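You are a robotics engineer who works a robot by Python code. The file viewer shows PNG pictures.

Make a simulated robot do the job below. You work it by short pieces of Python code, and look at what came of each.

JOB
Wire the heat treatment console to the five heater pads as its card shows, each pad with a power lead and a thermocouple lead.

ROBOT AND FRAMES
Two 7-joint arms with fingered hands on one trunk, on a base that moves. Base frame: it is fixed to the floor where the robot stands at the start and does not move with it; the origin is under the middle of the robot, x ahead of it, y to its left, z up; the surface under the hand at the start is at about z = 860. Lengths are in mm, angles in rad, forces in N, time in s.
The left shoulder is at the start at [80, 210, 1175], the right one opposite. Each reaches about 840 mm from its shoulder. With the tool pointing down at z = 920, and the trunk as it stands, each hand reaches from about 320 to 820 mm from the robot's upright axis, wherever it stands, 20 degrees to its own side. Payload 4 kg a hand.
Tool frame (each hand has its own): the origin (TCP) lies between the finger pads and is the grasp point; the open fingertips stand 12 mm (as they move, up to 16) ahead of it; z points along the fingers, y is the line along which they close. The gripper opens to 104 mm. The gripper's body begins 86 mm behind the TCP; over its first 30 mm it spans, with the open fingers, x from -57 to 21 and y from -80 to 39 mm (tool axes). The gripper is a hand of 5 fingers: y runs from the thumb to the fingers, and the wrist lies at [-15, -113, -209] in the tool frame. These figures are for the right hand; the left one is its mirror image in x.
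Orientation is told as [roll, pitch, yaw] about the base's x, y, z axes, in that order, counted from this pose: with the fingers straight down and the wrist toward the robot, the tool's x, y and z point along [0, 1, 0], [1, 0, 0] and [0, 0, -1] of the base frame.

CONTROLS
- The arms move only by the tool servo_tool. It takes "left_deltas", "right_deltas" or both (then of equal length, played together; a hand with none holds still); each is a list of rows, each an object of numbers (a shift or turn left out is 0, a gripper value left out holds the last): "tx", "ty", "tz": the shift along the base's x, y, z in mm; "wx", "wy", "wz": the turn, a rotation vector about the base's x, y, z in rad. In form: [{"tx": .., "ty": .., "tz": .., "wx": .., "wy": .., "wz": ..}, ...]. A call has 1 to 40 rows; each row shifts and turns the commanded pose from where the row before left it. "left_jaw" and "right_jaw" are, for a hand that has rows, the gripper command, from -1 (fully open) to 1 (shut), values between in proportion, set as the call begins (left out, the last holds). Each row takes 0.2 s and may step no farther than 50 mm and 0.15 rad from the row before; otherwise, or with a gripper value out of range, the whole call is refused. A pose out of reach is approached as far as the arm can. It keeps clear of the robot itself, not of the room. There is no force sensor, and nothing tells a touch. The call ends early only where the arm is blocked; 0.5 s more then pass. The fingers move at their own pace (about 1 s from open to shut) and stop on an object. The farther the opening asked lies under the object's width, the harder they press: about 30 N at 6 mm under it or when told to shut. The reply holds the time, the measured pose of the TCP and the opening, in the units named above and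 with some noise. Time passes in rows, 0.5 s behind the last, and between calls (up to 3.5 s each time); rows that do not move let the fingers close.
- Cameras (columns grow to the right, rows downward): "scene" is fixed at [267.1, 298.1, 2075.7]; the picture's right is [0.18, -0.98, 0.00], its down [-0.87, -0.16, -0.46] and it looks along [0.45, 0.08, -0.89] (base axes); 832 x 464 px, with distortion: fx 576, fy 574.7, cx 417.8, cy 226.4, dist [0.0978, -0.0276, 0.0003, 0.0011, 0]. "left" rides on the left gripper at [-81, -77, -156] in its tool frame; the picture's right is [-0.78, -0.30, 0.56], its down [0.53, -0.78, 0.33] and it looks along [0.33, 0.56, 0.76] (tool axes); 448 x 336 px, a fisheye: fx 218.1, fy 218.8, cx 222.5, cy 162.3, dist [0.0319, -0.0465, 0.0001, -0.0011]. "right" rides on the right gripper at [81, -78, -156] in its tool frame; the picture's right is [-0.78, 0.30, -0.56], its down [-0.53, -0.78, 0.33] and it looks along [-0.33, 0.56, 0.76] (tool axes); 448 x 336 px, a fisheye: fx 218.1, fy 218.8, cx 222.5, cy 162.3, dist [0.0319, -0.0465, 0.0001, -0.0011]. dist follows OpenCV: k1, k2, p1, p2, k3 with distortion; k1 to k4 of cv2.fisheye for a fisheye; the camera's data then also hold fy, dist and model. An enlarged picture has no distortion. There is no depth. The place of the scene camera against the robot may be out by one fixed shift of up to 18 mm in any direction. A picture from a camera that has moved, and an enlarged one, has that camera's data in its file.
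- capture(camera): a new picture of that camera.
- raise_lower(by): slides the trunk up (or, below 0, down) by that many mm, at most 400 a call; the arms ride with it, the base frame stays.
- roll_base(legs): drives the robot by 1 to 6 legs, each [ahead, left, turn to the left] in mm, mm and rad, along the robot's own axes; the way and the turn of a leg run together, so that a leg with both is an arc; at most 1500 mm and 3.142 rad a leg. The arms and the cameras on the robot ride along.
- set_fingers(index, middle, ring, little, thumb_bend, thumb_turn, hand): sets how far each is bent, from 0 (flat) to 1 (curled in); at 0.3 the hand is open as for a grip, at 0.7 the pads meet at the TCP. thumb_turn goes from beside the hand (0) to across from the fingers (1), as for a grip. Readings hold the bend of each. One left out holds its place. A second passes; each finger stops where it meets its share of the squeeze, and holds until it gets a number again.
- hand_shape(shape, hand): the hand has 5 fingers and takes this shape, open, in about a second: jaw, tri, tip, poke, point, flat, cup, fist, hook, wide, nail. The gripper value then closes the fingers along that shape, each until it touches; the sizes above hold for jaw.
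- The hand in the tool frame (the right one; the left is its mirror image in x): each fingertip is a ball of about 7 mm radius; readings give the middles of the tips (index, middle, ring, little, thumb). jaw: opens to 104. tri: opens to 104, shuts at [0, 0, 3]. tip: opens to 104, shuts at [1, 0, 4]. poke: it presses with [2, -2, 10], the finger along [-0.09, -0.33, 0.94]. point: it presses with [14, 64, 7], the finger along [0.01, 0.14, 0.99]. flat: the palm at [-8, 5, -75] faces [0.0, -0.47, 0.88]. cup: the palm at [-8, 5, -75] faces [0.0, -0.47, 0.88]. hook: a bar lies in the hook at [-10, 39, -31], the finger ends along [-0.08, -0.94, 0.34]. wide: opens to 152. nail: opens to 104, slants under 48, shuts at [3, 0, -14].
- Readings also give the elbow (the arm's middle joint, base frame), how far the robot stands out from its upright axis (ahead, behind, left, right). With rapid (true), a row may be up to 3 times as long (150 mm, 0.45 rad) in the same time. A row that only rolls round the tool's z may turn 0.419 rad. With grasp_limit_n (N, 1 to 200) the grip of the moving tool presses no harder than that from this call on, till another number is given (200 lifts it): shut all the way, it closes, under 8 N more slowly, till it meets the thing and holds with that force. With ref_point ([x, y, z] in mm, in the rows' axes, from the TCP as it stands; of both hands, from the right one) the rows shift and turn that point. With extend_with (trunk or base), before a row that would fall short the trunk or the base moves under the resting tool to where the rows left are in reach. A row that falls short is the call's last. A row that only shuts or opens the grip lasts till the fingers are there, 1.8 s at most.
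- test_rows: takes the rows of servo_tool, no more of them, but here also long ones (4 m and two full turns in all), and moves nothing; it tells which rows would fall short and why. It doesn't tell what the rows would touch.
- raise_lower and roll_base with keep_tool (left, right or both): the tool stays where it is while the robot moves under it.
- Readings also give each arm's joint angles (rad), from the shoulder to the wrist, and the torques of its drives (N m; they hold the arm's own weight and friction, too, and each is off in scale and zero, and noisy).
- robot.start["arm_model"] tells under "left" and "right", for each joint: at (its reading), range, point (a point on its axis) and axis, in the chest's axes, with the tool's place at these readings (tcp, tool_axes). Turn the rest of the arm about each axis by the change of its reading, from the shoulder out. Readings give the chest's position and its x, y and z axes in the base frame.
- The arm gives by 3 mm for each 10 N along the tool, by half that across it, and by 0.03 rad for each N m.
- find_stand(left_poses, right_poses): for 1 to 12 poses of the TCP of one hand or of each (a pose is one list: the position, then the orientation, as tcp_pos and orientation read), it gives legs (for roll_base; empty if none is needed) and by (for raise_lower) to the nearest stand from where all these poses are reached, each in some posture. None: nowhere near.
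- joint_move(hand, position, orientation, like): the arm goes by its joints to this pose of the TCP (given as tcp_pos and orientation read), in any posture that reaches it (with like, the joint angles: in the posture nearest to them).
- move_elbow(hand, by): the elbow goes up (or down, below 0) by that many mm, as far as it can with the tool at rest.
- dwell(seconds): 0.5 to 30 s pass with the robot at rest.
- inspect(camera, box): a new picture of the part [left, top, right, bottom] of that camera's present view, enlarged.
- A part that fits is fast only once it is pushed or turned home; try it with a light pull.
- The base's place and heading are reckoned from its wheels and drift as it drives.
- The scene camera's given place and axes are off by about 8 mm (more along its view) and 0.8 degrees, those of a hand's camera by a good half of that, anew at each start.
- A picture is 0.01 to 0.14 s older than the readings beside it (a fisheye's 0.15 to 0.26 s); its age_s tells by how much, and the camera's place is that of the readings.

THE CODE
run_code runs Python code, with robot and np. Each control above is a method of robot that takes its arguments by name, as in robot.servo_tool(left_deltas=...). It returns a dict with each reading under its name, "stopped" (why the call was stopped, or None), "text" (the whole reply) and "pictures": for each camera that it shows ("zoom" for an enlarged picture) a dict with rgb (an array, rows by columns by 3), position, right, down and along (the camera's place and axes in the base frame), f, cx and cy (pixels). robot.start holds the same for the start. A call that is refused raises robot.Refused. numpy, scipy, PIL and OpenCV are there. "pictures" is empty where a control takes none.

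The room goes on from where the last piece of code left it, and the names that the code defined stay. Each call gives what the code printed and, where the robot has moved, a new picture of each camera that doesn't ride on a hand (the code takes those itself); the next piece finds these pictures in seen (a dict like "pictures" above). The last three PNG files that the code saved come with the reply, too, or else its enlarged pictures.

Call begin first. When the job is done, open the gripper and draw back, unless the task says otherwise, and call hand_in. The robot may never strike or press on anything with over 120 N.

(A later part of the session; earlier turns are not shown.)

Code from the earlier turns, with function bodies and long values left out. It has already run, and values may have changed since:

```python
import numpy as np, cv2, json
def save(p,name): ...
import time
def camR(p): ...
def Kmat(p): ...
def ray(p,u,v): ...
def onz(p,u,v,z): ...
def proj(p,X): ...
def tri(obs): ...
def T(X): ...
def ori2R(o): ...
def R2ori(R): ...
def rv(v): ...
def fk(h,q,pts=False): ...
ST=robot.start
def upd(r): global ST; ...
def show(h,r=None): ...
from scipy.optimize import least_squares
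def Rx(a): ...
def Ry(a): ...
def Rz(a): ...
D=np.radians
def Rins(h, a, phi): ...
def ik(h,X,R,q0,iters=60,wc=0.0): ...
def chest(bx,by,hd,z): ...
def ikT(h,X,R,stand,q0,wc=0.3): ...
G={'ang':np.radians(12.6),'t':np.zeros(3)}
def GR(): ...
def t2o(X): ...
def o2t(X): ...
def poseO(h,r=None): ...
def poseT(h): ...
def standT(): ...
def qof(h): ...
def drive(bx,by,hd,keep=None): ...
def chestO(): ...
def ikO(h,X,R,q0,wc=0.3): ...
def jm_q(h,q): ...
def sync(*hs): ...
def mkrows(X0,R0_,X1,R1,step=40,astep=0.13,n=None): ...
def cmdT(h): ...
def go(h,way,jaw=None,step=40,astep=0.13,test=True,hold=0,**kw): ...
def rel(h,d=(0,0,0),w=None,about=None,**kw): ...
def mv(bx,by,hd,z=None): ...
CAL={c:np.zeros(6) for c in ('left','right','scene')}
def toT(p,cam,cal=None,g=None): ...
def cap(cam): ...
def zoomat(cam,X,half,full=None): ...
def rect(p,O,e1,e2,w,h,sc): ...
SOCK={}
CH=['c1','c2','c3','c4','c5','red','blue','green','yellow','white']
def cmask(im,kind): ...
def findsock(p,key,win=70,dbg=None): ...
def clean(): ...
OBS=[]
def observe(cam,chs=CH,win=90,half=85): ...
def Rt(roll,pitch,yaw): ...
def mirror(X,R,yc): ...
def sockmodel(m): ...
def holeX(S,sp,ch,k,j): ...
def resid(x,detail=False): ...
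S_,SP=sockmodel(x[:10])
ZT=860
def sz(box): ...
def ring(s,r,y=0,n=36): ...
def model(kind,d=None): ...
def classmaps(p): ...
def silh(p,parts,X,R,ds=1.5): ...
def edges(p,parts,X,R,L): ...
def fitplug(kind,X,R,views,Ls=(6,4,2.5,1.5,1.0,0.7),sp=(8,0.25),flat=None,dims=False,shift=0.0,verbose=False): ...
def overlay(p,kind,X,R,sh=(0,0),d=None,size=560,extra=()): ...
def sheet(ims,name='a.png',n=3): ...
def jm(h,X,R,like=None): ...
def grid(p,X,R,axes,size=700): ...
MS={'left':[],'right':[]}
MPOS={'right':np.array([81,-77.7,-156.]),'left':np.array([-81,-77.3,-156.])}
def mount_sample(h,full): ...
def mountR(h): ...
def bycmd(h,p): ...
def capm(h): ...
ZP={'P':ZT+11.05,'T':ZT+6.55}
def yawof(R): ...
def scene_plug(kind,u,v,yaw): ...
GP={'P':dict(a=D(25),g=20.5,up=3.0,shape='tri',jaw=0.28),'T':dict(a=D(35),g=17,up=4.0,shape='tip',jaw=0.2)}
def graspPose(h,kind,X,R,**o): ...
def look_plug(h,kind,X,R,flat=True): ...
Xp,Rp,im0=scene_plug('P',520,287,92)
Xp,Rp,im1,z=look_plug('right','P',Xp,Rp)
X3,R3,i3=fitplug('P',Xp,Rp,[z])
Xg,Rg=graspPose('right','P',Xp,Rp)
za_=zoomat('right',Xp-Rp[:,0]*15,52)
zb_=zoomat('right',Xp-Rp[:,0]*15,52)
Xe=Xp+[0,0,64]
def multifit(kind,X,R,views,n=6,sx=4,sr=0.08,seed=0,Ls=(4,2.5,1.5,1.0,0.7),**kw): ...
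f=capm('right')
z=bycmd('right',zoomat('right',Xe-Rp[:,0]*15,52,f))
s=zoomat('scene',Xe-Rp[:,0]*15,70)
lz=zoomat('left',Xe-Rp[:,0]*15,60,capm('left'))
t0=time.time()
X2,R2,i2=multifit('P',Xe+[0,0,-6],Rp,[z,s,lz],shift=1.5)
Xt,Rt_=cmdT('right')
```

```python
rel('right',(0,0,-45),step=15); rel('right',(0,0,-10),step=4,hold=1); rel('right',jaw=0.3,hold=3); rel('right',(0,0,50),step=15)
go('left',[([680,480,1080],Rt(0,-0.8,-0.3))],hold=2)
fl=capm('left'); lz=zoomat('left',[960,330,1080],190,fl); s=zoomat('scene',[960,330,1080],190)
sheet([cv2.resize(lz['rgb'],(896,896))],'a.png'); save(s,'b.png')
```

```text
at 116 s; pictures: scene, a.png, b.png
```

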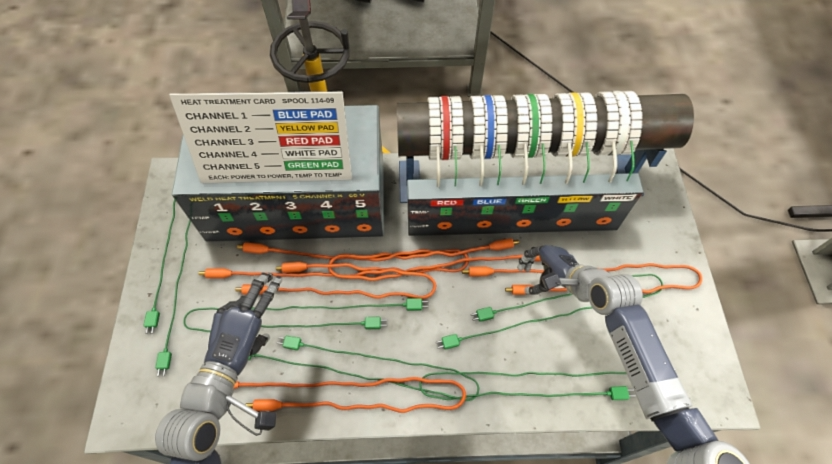

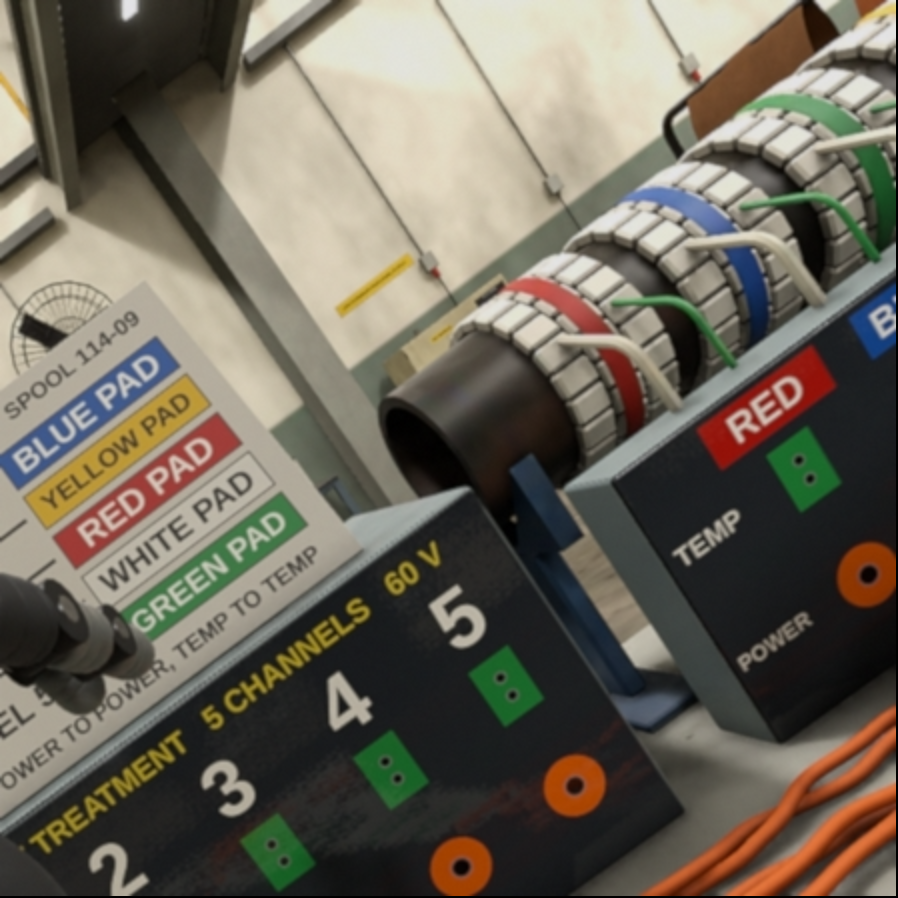

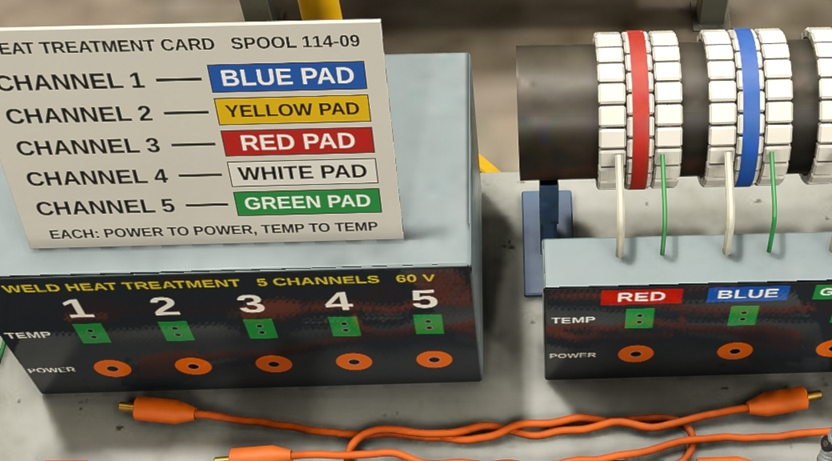

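```python
for nm,a,b in [('cardBR',(402,239),(363,552)),('cardTR',(381,21),(146,282)),('conTR',(472,265),(472,490)),('conBR',(481,380),(683,810)),('padTL',(545,288),(614,474)),('padBL',(546,379),(780,741)),('wire',(620,255),(678,408)),('wiretop',(620,153),(560,341))]:
    print(nm,*tri([(s,*a),(lz,b[0]/2,b[1]/2)]))
Xp,Rp,im1,z=look_plug('right','P',Xp,Rp)
GP['P'].update(a=D(15),g=22,up=1.5)
Xg,Rg=graspPose('right','P',Xp,Rp)
go('right',[(Xg+[0,0,30],Rg)],step=15,hold=1)
Xp,Rp,im1,z=look_plug('right','P',Xp,Rp); Xg,Rg=graspPose('right','P',Xp,Rp)
go('right',[(Xg+[0,0,10],Rg)],step=10); go('right',[(Xg,Rg)],step=4,hold=1); show('right'); print(poseT('right')[0]-Xg,ST['right_fingertips'])
rel('right',jaw=1.0,hold=4,grasp_limit_n=8); show('right'); print(poseT('right')[0]-Xg,ST['right_fingertips'],ST['right_bend'])
zb_=zoomat('right',Xp-Rp[:,0]*15,52)
rel('right',(0,0,16),step=8); rel('right',jaw=1.0,hold=3,grasp_limit_n=25); show('right'); print(ST['right_fingertips'])
rel('right',(0,0,40),step=20,hold=1); show('right'); print(ST['right_fingertips'])
Xe=Xp+[0,0,56]
go('left',[([700,420,1040],Rt(0,-0.8,-0.9))],hold=2)
f=capm('right'); z=bycmd('right',zoomat('right',Xe-Rp[:,0]*15,52,f)); s=zoomat('scene',Xe-Rp[:,0]*15,70); lz=zoomat('left',Xe-Rp[:,0]*15,60,capm('left'))
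X2,R2,i2=multifit('P',Xe+[0,0,-2],Rp,[z,s,lz],shift=1.5,n=4); print(X2-Xe,R2[:,0],i2['inl'],i2['sh'])
Xt,Rt_=cmdT('right'); print('in tool',Rt_.T@(X2-Xt),Rt_.T@R2[:,0])
for t in np.array(ST['right_fingertips'])[[0,1,4]]:
    v=Xt+Rt_@t-X2; print(v@R2[:,0],v-(v@R2[:,0])*R2[:,0])
sheet([zb_['rgb']]+[overlay(v,'P',X2,R2,sh,size=448) for v,sh in zip([z,s,lz],i2['sh'])],n=2)
```

```text
cardBR [ 960.292  342.552 1066.761] [0.781 0.781]
cardTR [1025.238  340.081 1259.438] [0.496 0.496]
conTR [ 936.812  285.597 1061.911] [1.035 1.035]
conBR [934.401 288.601 856.366] [1.588 1.588]
padTL [ 933.535  225.382 1026.018] [0.055 0.055]
padBL [933.682 227.154 856.338] [1.553 1.553]
wire [ 964.573  161.525 1026.155] [1.017 1.017]
wiretop [1026.223  160.76  1087.655] [1.024 1.024]
hand plug [784.772  -1.672 870.875] 89.08637495050836 [(94, 136)] moved [-3.274 -3.133  0.04 ]
hand plug [784.724  -1.641 870.563] 89.2453498693584 [(118, 134)] moved [-0.048  0.031 -0.312]
right tcp [774.3, 140.0, 874.0] ori [0.259, -0.004, 0.203] w 36.0 q [0.923, 1.168, -1.553, 1.22, 1.176, -0.756, 0.426]
[ 0.542 -0.112  2.037] [[8.6, 25.3, 4.0], [-9.0, 23.7, 1.9], [-25.4, -7.2, -54.9], [-36.6, -7.6, -62.7], [0.5, -26.1, 3.0]]
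right tcp [774.6, 139.8, 873.9] ori [0.259, -0.004, 0.202] w 19.4 q [0.923, 1.168, -1.553, 1.22, 1.176, -0.757, 0.426]
[ 0.793 -0.371  1.937] [[8.5, 15.9, 3.8], [-9.4, 16.6, 2.9], [-24.7, -8.0, -64.2], [-36.4, -8.4, -68.7], [0.8, -15.2, 2.8]] [0.63, 0.64, 1.0, 1.0, 0.63, 1.0]
right tcp [773.7, 139.1, 888.3] ori [0.262, 0.0, 0.2] w 16.7 q [0.932, 1.206, -1.555, 1.246, 1.203, -0.78, 0.443]
[[9.2, 15.5, 3.8], [-9.8, 15.5, 3.9], [-25.7, -3.7, -64.9], [-35.7, -5.7, -71.0], [0.3, -16.4, 3.1]]
right tcp [773.8, 138.8, 927.6] ori [0.262, 0.0, 0.2] w 16.6 q [0.937, 1.267, -1.503, 1.295, 1.225, -0.86, 0.471]
[[9.2, 15.5, 3.8], [-9.8, 15.5, 3.9], [-25.7, -3.7, -64.9], [-35.7, -5.7, -71.0], [0.3, -16.4, 3.1]]
[-0.661  1.409 -2.668] [0.006 0.999 0.045] [(95, 132), (86, 136), (59, 105)] [[ 0.878  2.068]
 [ 0.675  1.337]
 [-2.495  4.073]]
in tool [21.55  -0.68   9.986] [ 0.976 -0.007  0.216]
-13.50445564100821 [16.084 -0.251  3.381]
-32.03598243732747 [15.958 -0.063 -0.807]
-22.12482475564 [-15.875   0.004   2.138]
at 126 s; pictures: scene, a.png
```

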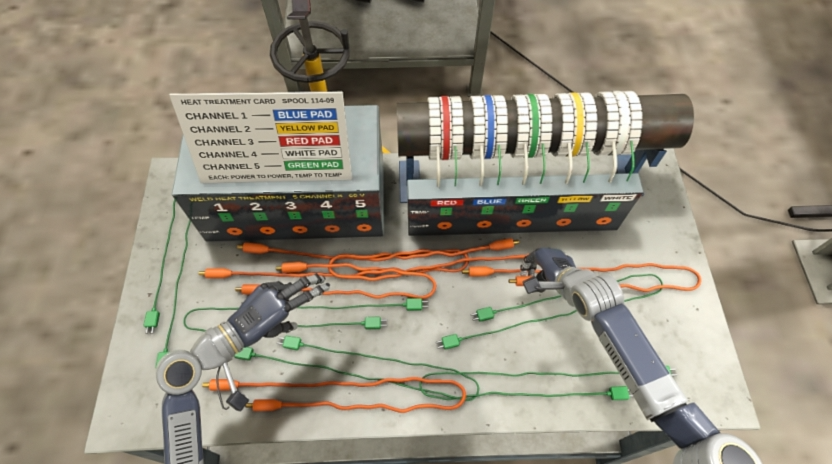

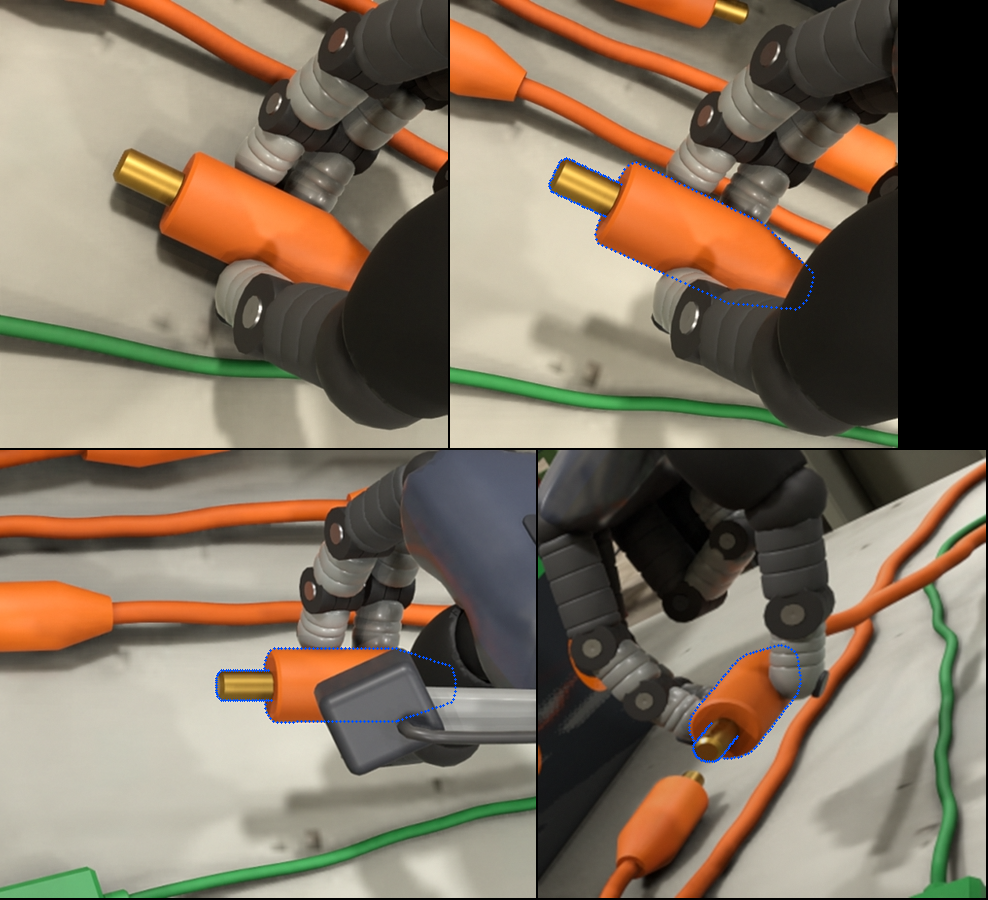

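```python
HELD={'right':(Rt_.T@(X2-Xt),Rt_.T@R2)}
def heldT(h):
    X,R=cmdT(h); return X+R@HELD[h][0],R@HELD[h][1]
def bodyT(v):
    bx,by,hd,z=standT(); return np.array([bx,by,z])+Rz(hd)@np.array(v,float)
def park(h,**kw):
    s=1 if h=='left' else -1
    go(h,[(bodyT([480,s*300,-70]),Rz(standT()[2])@Rt(0,-0.6,-s*0.3))],**kw)
def mvk(bx,by,hd,z=None,keep=None):
    kw={} if keep is None else {'keep_tool':keep}
    if z is not None and z>standT()[3]+5: upd(robot.raise_lower(by=float(z-standT()[3]),**kw))
    drive(bx,by,hd,keep)
    if z is not None and z<standT()[3]-5: upd(robot.raise_lower(by=float(z-standT()[3]),**kw))
    sync(); print('stand',np.round(standT(),3))
def toolFor(h,Xp,Rp):
    R=Rp@HELD[h][1].T; return Xp-R@HELD[h][0],R
def align(a,b):
    a=a/np.linalg.norm(a); b=np.array(b,float); ax=np.cross(a,b); s=np.linalg.norm(ax)
    return np.eye(3) if s<1e-9 else rv(ax/s*np.arctan2(s,a@b))
def insPose(h,kind,Xfront,phi=D(24)):
    if kind=='P':
        d=HELD[h][1][:,0]; R=Rins(h,np.arcsin(d[2]),phi); R=align(R@d,[1,0,0])@R
    else:
        R=Rins(h,D(35),D(90)); Rp=R@HELD[h][1]; s=np.sign(Rp[2,1]); R=np.array([[1,0,0],[0,0,s],[0,-s,0]],float).T@HELD[h][1].T
    return np.array(Xfront)-R@HELD[h][0],R
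key=('white','P')
Xi,Ri=insPose('right','P',SOCK[key])
for hd in (15,25,35):
  for dy in (-250,-150,-50):
    q,err,mg,el=ikT('right',Xi,Ri,(160,SOCK[key][1]-dy,D(hd),1150),qof('right')); print(hd,dy,round(err),round(mg,2),el.round(),q)
park('left'); rel('right',(-10,-60,40))
mvk(160,-50,D(25),1160,keep='right'); show('right'); print(poseT('right')[0])
```

```text
15 -250 0 0.48 [ 561. -278. 1110.] [ 0.623  1.456 -1.256  0.589  0.978 -1.526  1.881]
15 -150 0 0.43 [ 579. -327. 1109.] [ 0.441  1.455 -1.249  0.582  0.954 -1.574  2.047]
15 -50 0 0.35 [ 588. -345. 1112.] [ 0.167  1.471 -1.15   0.381  0.854 -1.578  2.12 ]
25 -250 0 0.46 [ 567. -297. 1109.] [ 0.965  1.45  -1.34   0.813  1.049 -1.549  1.94 ]
25 -150 0 0.41 [ 592. -352. 1111.] [ 0.793  1.455 -1.363  0.841  1.056 -1.6    2.136]
25 -50 0 0.36 [ 613. -383. 1108.] [ 0.55   1.447 -1.304  0.731  0.996 -1.643  2.254]
35 -250 0 0.45 [ 568. -297. 1106.] [ 1.272  1.439 -1.357  0.949  1.063 -1.561  1.939]
35 -150 0 0.4 [ 597. -360. 1114.] [ 1.113  1.461 -1.417  1.013  1.104 -1.604  2.168]
35 -50 0 0.36 [ 626. -400. 1114.] [ 0.887  1.46  -1.404  0.952  1.089 -1.651  2.326]
stand [ 162.669  -57.461    0.416 1160.1  ]
right tcp [774.8, 74.0, 967.5] ori [0.262, 0.0, 0.19] w 16.5 q [1.14, 1.443, -1.443, 1.803, 0.99, -1.222, 1.225]
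[771.546 -88.372 967.5  ]
at 140 s; pictures: scene
```

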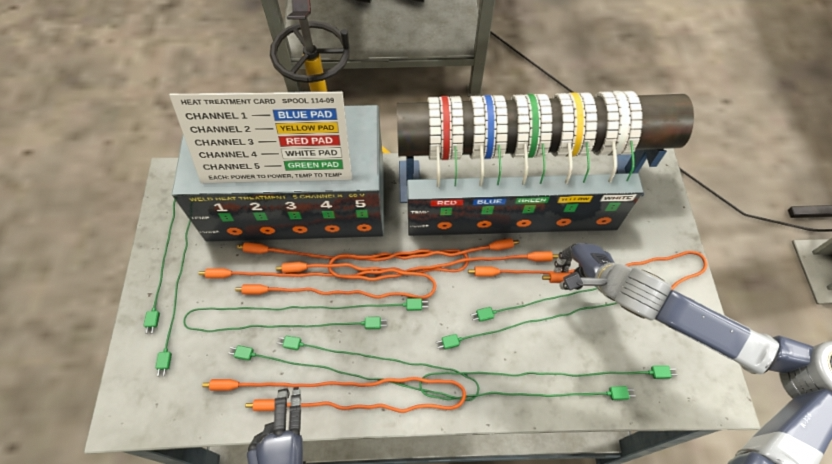

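```python
NZ={'left':np.zeros(6),'right':np.zeros(6),'scene':np.zeros(6)}
def near(ch,n=3):
    return sorted(CH,key=lambda c:abs(SOCK[c,'P'][1]-SOCK[ch,'P'][1]))[:n]
def pnp(cam,o,sp=2.0,sr=0.004):
    def res(nz):
        rr=[(proj(toT(raw,cam,CAL[cam]+nz),holeX(SOCK,SP,ch,k,j))[0]-uv)/raw['f']/0.0005 for ch,k,j,uv,raw in o]
        return np.r_[np.ravel(rr),nz[:3]/sr,nz[3:]/sp]
    so=least_squares(res,np.zeros(6),x_scale=[.002]*3+[1]*3,loss='soft_l1'); r=so.fun[:-6]
    return so.x,np.sqrt((r**2).mean()) if len(r) else 0
def relocG(obs):
    """obs: list of (cam,o). Updates the odom->table transform."""
    g0=np.r_[G['ang'],G['t'][:2]]; b=np.array(ST['robot x, y, heading'][:2]+[0.])
    def mk(x):
        g={'ang':g0[0]+x[0]}; g['t']=b+Rz(x[0])@(np.r_[g0[1:],0]-b)+np.r_[x[1:3],0]; return g
    def res(x):
        g=mk(x); out=[x[:1]/0.03,x[1:3]/20]
        for i,(cam,o) in enumerate(obs):
            nz=x[3+6*i:9+6*i]
            out+=[np.ravel([(proj(toT(raw,cam,CAL[cam]+nz,g),holeX(SOCK,SP,ch,k,j))[0]-uv)/raw['f']/0.0005 for ch,k,j,uv,raw in o]),nz[:3]/0.0025,nz[3:]/1.5]
        return np.concatenate(out)
    so=least_squares(res,np.zeros(3+6*len(obs)),x_scale=[.002,1,1]+([.002]*3+[1]*3)*len(obs),loss='soft_l1')
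    G.update(mk(so.x)); print('reloc',so.x[:3],[len(o) for _,o in obs],'cost',round(so.cost,1))
    for i,(cam,o) in enumerate(obs): NZ[cam]=so.x[3+6*i:9+6*i]
def fixed(p): return toT(p['raw'],p['cam'],CAL[p['cam']]+NZ[p['cam']])|{'rgb':p['rgb']}
def obsPose(h,ch,kind='P'):
    s=1 if h=='left' else -1
    return np.array([810,SOCK[ch,'P'][1]+s*220,1010.]),Rt(0,-0.8,-s*0.9)
Xi,Ri=insPose('right','P',SOCK[key]+[-100,0,35])
go('right',[(Xi,Ri)],step=25,astep=0.1); show('right')
go('left',[obsPose('left','white')],hold=2); show('left')
t0=time.time()
ol=observe('left',near('white',3)); orr=observe('right',near('white',3)); relocG([('left',ol),('right',orr)]); print(NZ,time.time()-t0)
Xe,Re=heldT('right')
vs=[fixed(zoomat(c,Xe-Re[:,0]*10,hf)) for c,hf in (('right',50),('left',55),('scene',70))]
X2,R2,i2=multifit('P',Xe,Re,vs,shift=0.4,n=3,sx=2,sr=0.04); print(X2-Xe,R2[:,0],i2['inl'],i2['sh'])
sheet([overlay(v,'P',X2,R2,sh,size=448) for v,sh in zip(vs,i2['sh'])]+[cap('left')['rgb'],cap('right')['rgb']])
```

```text
right tcp [842.1, -48.5, 942.0] ori [0.211, 0.417, -1.369] w 16.5 q [1.063, 1.382, -1.292, 1.405, 1.035, -1.826, 2.323]
left tcp [792.4, 166.6, 1008.2] ori [-0.001, -0.798, -0.688] w 102.0 q [-0.11, 1.093, -0.744, 0.827, 1.84, -0.74, -1.171]
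reloc [-0.006 -2.769  7.937] [9, 2] cost 11.2
{'left': array([-0.001,  0.002, -0.003,  2.478,  2.861, -4.241]), 'right': array([ 0.003,  0.   ,  0.001, -3.959, -1.959,  4.677]), 'scene': array([0., 0., 0., 0., 0., 0.])} 12.688906908035278
[ 4.145 -0.306 -5.284] [ 1.    -0.002 -0.009] [(90, 132), (101, 134), (85, 125)] [[ 0.156 -0.058]
 [-0.119 -0.157]
 [-0.276 -0.029]]
at 147 s; pictures: scene, a.png
```

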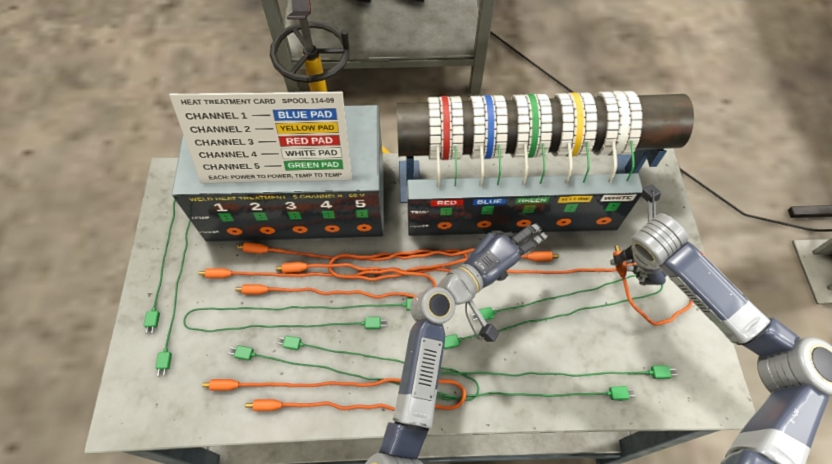

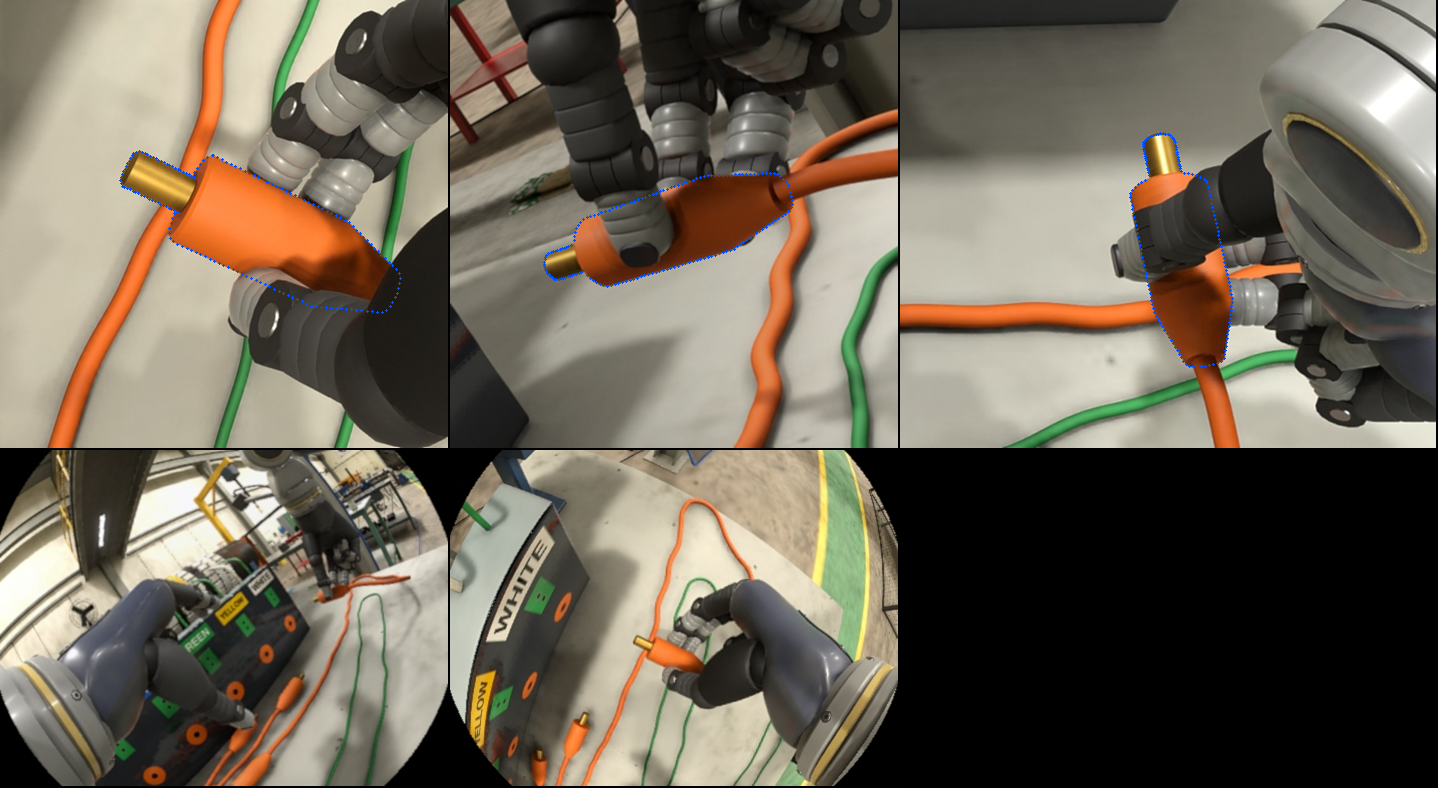

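```python
OBS2=[(0,c,o) for c,o in OBS]; STAND=[1]; OBS2+=[(1,'left',ol),(1,'right',orr)]
def servo_to(h,kind,X,R,Xgoal,step=10,gain=1.0,rot=True):
    if kind=='P': Rw=align(R[:,0],[1,0,0])
    else:
        s=np.sign(R[2,1]); Rw=np.array([[1,0,0],[0,0,s],[0,-s,0]],float).T@R.T
    if not rot: Rw=np.eye(3)
    Xc,Rc=cmdT(h); X1=np.array(Xgoal)+Rw@(Xc-X)
    go(h,[(X1,Rw@Rc)],step=step,astep=0.05,hold=2); return np.array(Xgoal,float),Rw@R
def measure(kind,X,R,cams,n=2,shift=0.3,size=448,extra=(),sx=1.5,Ls=(3,2,1.3,0.9,0.7)):
    vs=[]
    for c in cams:
        z=zoomat(c,X-R[:,0]*5,{'scene':70}.get(c,48))
        if z is not None: vs.append(fixed(z))
    X2,R2,i2=multifit(kind,X,R,vs,shift=shift,n=n,sx=sx,sr=0.03,Ls=Ls)
    return X2,R2,i2,[overlay(v,kind,X2,R2,sh,size=size,extra=extra) for v,sh in zip(vs,i2['sh'])],vs
def report(kind,key,X,R,i):
    tip=X+R[:,0]*(16 if kind=='P' else 14)
    print('tip-socket',(tip-SOCK[key]).round(2),'front',(X-SOCK[key]).round(2),'yaw/pitch',np.degrees([R[1,0],R[2,0]]).round(1),'' if kind=='P' else 'roll %.1f'%np.degrees(R[1,1]*np.sign(R[2,1])),i['inl'],'sd',np.sqrt(np.diag(i['cov']))[:3].round(2),'sh',np.abs(i['sh']).max().round(2))
Xc,Rc=servo_to('right','P',X2,R2,SOCK[key]+[-45,0,3],step=15)
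Xc,Rc=servo_to('right','P',Xc,Rc,SOCK[key]+[-23,0,0],step=8); show('right')
Xc,Rc,ic,ims,vs=measure('P',Xc,Rc,['left','scene'],extra=[SOCK[key]]); report('P',key,Xc,Rc,ic)
sheet(ims+[zoomat('right',Xc,50)['rgb']]); print(ST['right_joint torques'])
```

```text
right tcp [908.7, -32.3, 912.9] ori [0.218, 0.42, -1.364] w 16.9 q [0.895, 1.389, -1.309, 1.052, 0.988, -1.665, 2.185]
tip-socket [-7.48 -0.41 -0.99] front [-23.47  -0.58  -1.21] yaw/pitch [0.6 0.8]  [(57, 118), (51, 123)] sd [0.35 0.37 0.43] sh 0.73
[-1.11, 15.18, 4.35, 2.63, -0.3, 0.02, 0.19]
at 150 s; pictures: scene, a.png
```

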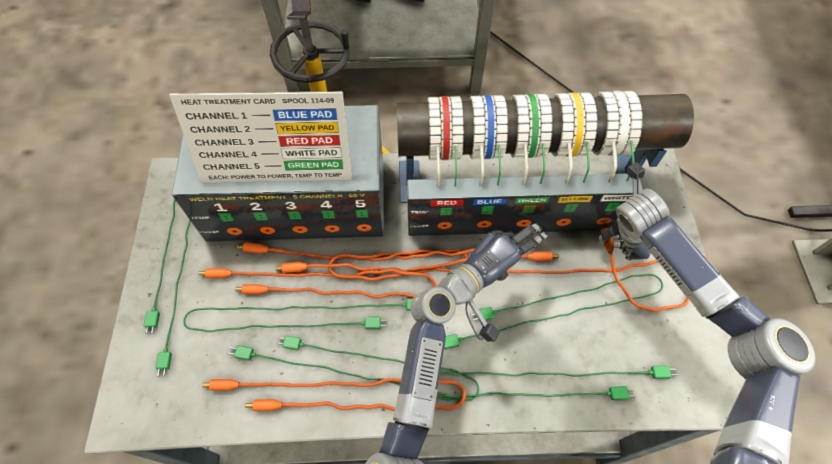

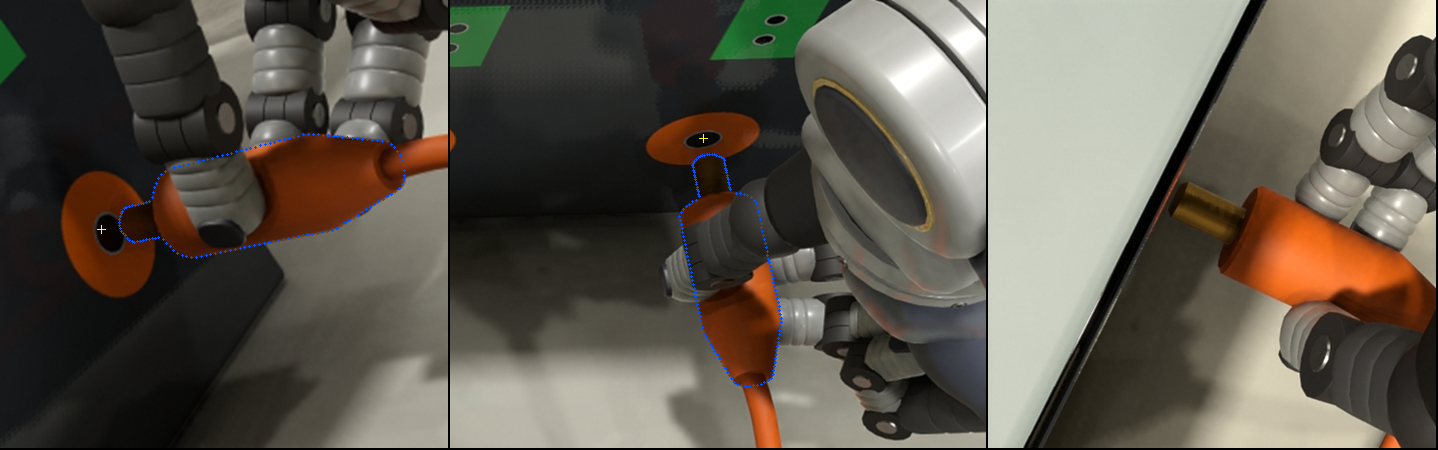

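```python
for v in vs:
    hs=cv2.cvtColor(v['rgb'],cv2.COLOR_RGB2HSV)
    for s_ in (13,8,4,-3,-35):
        u=proj(v,Xc+Rc[:,0]*s_)[0].round().astype(int); print(v['cam'],s_,v['rgb'][u[1],u[0]],hs[u[1],u[0]])
def classmaps(p):
    if 'cm' in p: return p['cm']
    im=cv2.GaussianBlur(p['rgb'],(0,0),0.6); hsv=cv2.cvtColor(im,cv2.COLOR_RGB2HSV).astype(np.float32); H_,S_,V_=hsv[...,0],hsv[...,1],hsv[...,2]
    sg=lambda x:np.clip(x,0,1)
    cm={'P':sg((S_-110)/50)*((H_<15)|(H_>176))*sg((V_-35)/20),'gold':sg((S_-85)/50)*((H_>=14)&(H_<=32))*sg((V_-15)/12),'T':sg((S_-45)/35)*((H_>=48)&(H_<=85))*sg((V_-25)/20)}
    cm['silver']=sg((75-S_)/30)*sg((V_-50)/30)
    cm={k:cv2.GaussianBlur(v.astype(np.float32),(0,0),0.5) for k,v in cm.items()}
    cm['rgb']=np.sqrt(im.astype(np.float32))*20
    p['cm']=cm; return cm
def cmask(im,kind):
    hsv=cv2.cvtColor(im,cv2.COLOR_RGB2HSV).astype(int); H_,S_,V_=hsv[...,0],hsv[...,1],hsv[...,2]
    if kind=='P': m=(H_>=3)&(H_<=20)&(S_>130)&(V_>55)
    else: m=(H_>=45)&(H_<=85)&(S_>80)&(V_>40)
    return m
def locate(cam,ch,n=2,store=True):
    o=observe(cam,near(ch,n) if isinstance(ch,str) else ch,win=60,half=75)
    if len(o)<2: print(cam,'too few holes',len(o)); NZ[cam]=np.zeros(6); return o
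    NZ[cam],r=pnp(cam,o,sp=3); print(cam,'holes',len(o),'rms %.2f'%r,NZ[cam])
    return o
ol=locate('left','white')
Xc,Rc,ic,ims,vs=measure('P',Xc,Rc,['left','scene'],extra=[SOCK[key]]); report('P',key,Xc,Rc,ic)
sheet(ims)
```

```text
left 13 [41 16  2] [ 11 243  41]
left 8 [24  8  0] [ 10 255  24]
left 4 [82 31  6] [ 10 236  82]
left -3 [119 107  98] [ 13  45 119]
left -35 [101  40   9] [ 10 232 101]
scene 13 [40 24  4] [ 17 230  40]
scene 8 [23 14  2] [ 17 233  23]
scene 4 [71 28  5] [ 10 237  71]
scene -3 [62 61 59] [20 12 62]
scene -35 [78 32  7] [ 11 232  78]
left holes 5 rms 0.32 [-0.001 -0.002 -0.006  1.617  2.273 -6.192]
tip-socket [-8.02  0.56  1.16] front [-24.01   0.47   1.06] yaw/pitch [0.3 0.4]  [(71, 118), (74, 123)] sd [0.34 0.35 0.41] sh 0.28
at 150 s; pictures: a.png
```

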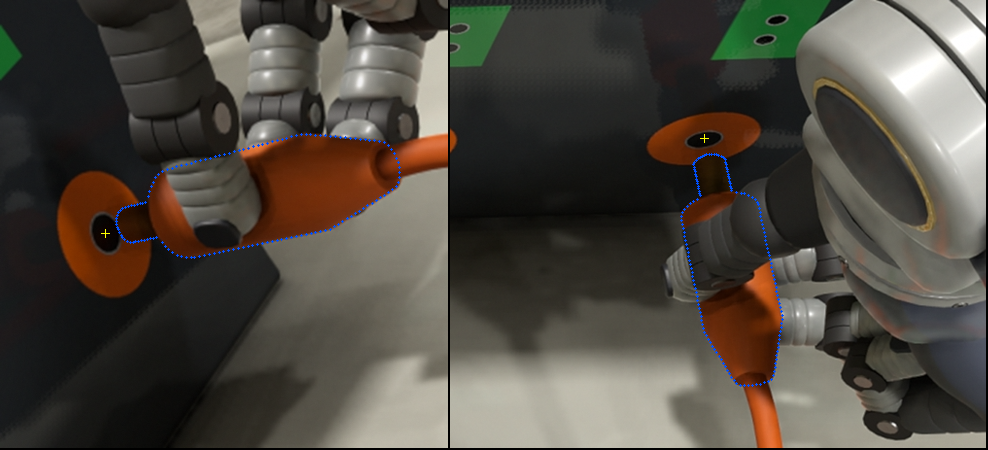

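```python
def meas(kind,key,X,R,cams,n=2,**kw):
    for c in cams:
        if c!='scene': locate(c,key[0],n)
    X,R,i,ims,vs=measure(kind,X,R,cams,extra=[SOCK[key]] if kind=='P' else [SOCK[key]+[0,0,SP/2],SOCK[key]-[0,0,SP/2]],**kw); report(kind,key,X,R,i); return X,R,ims
def force(h,tau0):
    x,r,P,A=fk(h,qof(h),True); c,Rc_=chestO(); J=np.vstack([np.cross(A,x-P).T/1000,A.T])
    dt=np.array(ST[h+'_joint torques'])-tau0
    F=np.linalg.lstsq(J[:3].T,dt,rcond=None)[0]; return GR().T@Rc_@F
Xc,Rc=servo_to('right','P',Xc,Rc,SOCK[key]+[-19,0,0],step=3,rot=False)
Xc,Rc,ims=meas('P',key,Xc,Rc,['left','scene'])
e=(Xc+Rc[:,0]*16-SOCK[key])[1:]
if np.linalg.norm(e)<0.7:
    tau0=np.array(ST['right_joint torques']); X0m=poseT('right')[0]
    for k in range(3):
        rel('right',(3,-e[0]*(k==0),-e[1]*(k==0)),step=1.5); print(poseT('right')[0]-X0m,force('right',tau0),ST['right_gripper_width'])
    Xc,Rc,ims2=meas('P',key,Xc+[7,0,0],Rc,['left','scene']); ims+=ims2
sheet(ims,n=2)
```

```text
left holes 5 rms 0.31 [-0.001 -0.002 -0.006  1.591  2.301 -6.332]
tip-socket [-2.58  0.71  0.7 ] front [-18.58   0.61   0.51] yaw/pitch [0.4 0.7]  [(66, 117), (58, 123)] sd [0.35 0.37 0.44] sh 0.11
at 151 s; pictures: scene, a.png
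```

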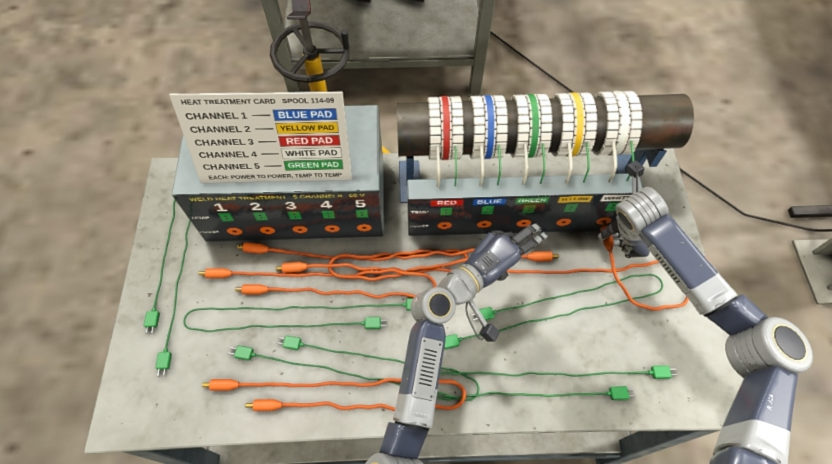

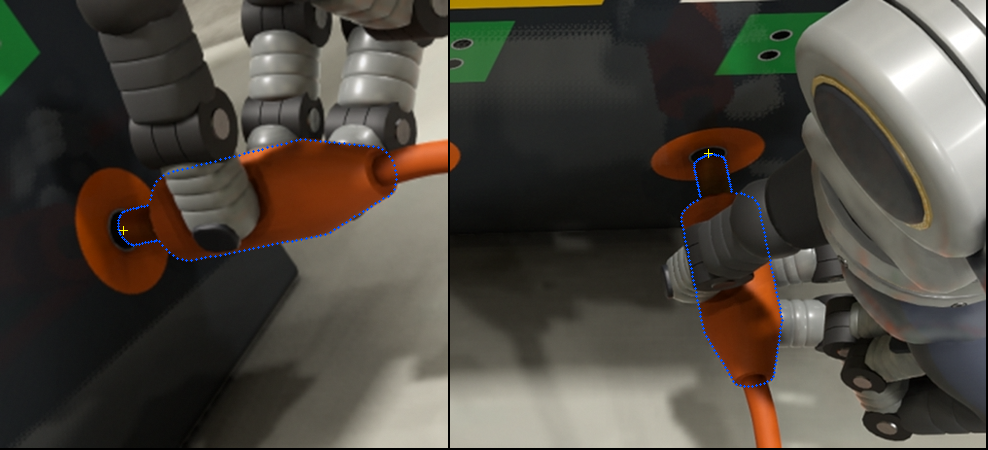

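```python
rel('right',(0,-0.7,-0.7),hold=1)
tau0=np.array(ST['right_joint torques']); X0m=poseT('right')[0]
for k in range(3):
    rel('right',(3,0,0),step=1.5); print(poseT('right')[0]-X0m,force('right',tau0),ST['right_gripper_width'])
Xc,Rc,ims=meas('P',key,Xc+[7,-0.7,-0.7],Rc,['left','scene'])
sheet(ims,n=2)
```

```text
[ 4.903 -0.005 -0.7  ] [ 0.768 -1.541  1.316] 16.9
[ 6.232 -0.487 -0.5  ] [ 2.78  -1.71  -0.495] 16.8
[ 8.834 -1.236  0.1  ] [ 4.66  -1.336  0.542] 15.6
left holes 5 rms 0.24 [-0.001 -0.001 -0.005  1.493  2.224 -6.035]
tip-socket [4.22 0.62 0.06] front [-11.77   0.38  -0.43] yaw/pitch [0.9 1.8]  [(62, 118), (52, 124)] sd [0.37 0.4  0.47] sh 0.11
at 155 s; pictures: scene, a.png
```

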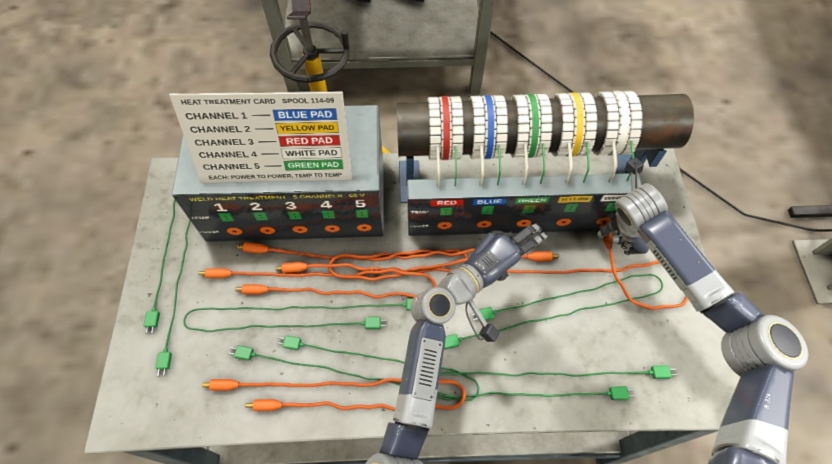

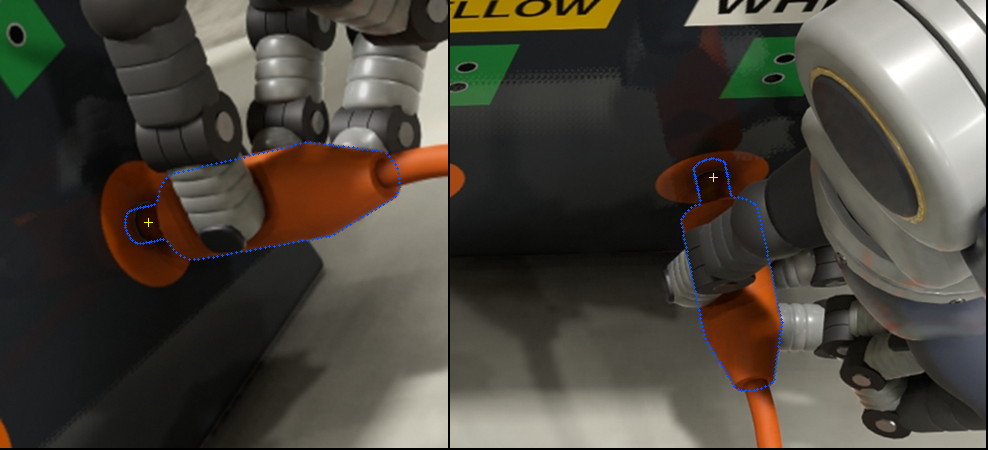

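```python
for k in range(5):
    rel('right',(3,0,0),step=1.5); F=force('right',tau0); print(poseT('right')[0]-X0m,F,ST['right_gripper_width'],ST['right_fingertips'][0],ST['right_fingertips'][4])
    if F[0]>18: break
Xc,Rc,ims=meas('P',key,Xc+[8,0,0],Rc,['left','scene'],sx=3,Ls=(4,3,2,1.3,0.9,0.7))
sheet(ims+[zoomat('right',Xc,50)['rgb']],n=3)
```

```text
[11.923 -0.146 -1.4  ] [ 4.891 -0.979 -0.7  ] 15.3 [8.3, 13.6, 3.2] [0.2, -15.5, 3.3]
[13.84  -0.752  0.4  ] [ 9.141 -1.74   1.043] 15.3 [8.3, 13.6, 3.2] [0.2, -15.5, 3.3]
[14.607 -0.504 -0.7  ] [13.619 -0.397  0.658] 15.3 [8.3, 13.6, 3.2] [-1.5, -15.4, 3.1]
[16.692  0.184 -0.4  ] [17.381 -1.059  0.417] 15.5 [8.3, 13.6, 3.2] [-1.5, -15.4, 3.1]
[20.664 -0.852  1.2  ] [14.812 -1.233  0.484] 15.6 [8.3, 13.6, 3.2] [-0.7, -15.8, 3.0]
left holes 5 rms 0.18 [-0.001 -0.001 -0.006  0.821  1.841 -4.062]
tip-socket [15.63  0.47 -0.08] front [-0.36  0.37 -0.37] yaw/pitch [0.3 1. ]  [(56, 116), (41, 122)] sd [0.38 0.38 0.45] sh 0.18
at 159 s; pictures: scene, a.png
```

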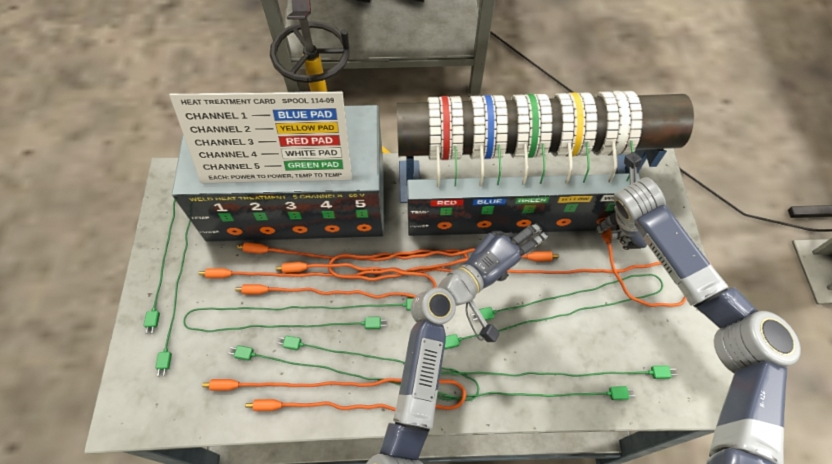

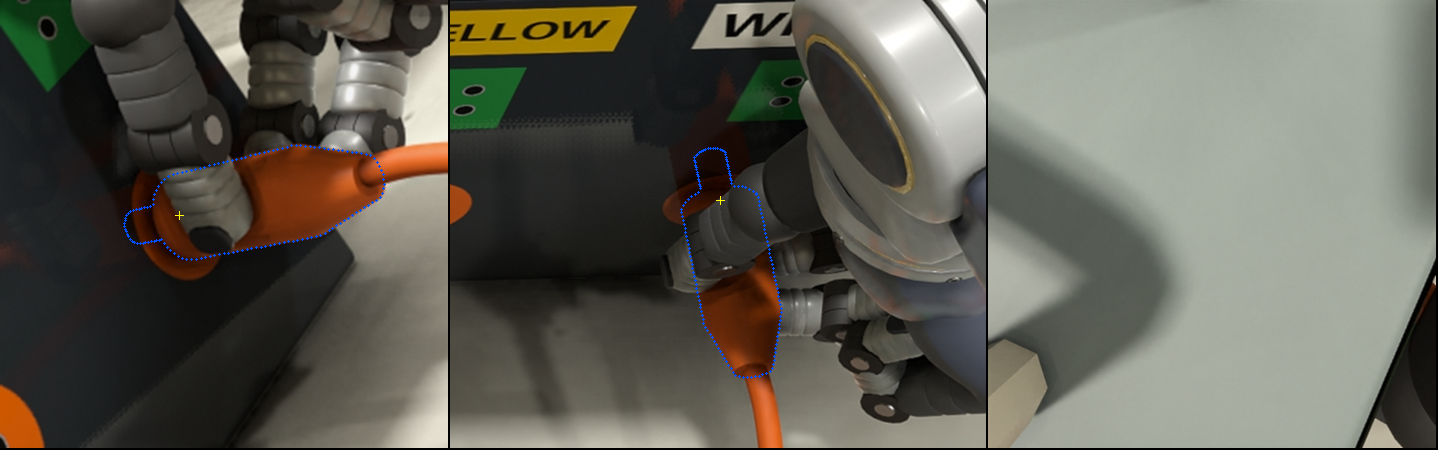

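```python
rel('right',(1,0,0)); print(force('right',tau0))
for d_ in (-4,-2,-2,-1.5):
    rel('right',(d_,0,0),step=1.5); F=force('right',tau0); print(d_,poseT('right')[0]-X0m,F)
    if F[0]<-4: break
Xc,Rc,ims=meas('P',key,Xc,Rc,['left','scene'])
rel('right',(2,0,0)); rel('right',jaw=0.3,hold=3)
Xt,Rt_=cmdT('right'); up=-Rt_[:,2]; up[0]=0; up/=np.linalg.norm(up)
rel('right',up*20+[-8,0,0],step=10); rel('right',up*40+[-60,0,0],step=20,hold=1)
Xc,Rc,ims2=meas('P',key,Xc,Rc,['left','scene'])
sheet(ims+ims2,n=2)
```

```text
[16.974 -1.95  -1.738]
-4 [20.391 -0.693  1.4  ] [ 6.253 -2.449 -0.775]
-2 [21.224  0.359 -0.4  ] [ 4.19  -3.056 -1.528]
-2 [18.886 -0.071  0.5  ] [-0.846 -3.561 -1.27 ]
-1.5 [19.669 -0.235  0.1  ] [-4.603 -2.356 -1.451]
left holes 5 rms 0.26 [-0.001 -0.002 -0.006  0.38   1.977 -5.36 ]
tip-socket [15.53  0.34 -0.17] front [-0.47  0.47 -0.12] yaw/pitch [-0.5 -0.2]  [(60, 115), (40, 122)] sd [0.38 0.4  0.47] sh 0.09
left holes 5 rms 0.28 [-0.001 -0.002 -0.005  0.66   1.297 -5.718]
tip-socket [15.34  0.5   0.2 ] front [-0.66  0.51  0.07] yaw/pitch [-0.   0.5]  [(63, 114), (67, 123)] sd [0.37 0.41 0.5 ] sh 0.1
at 167 s; pictures: scene, a.png
```

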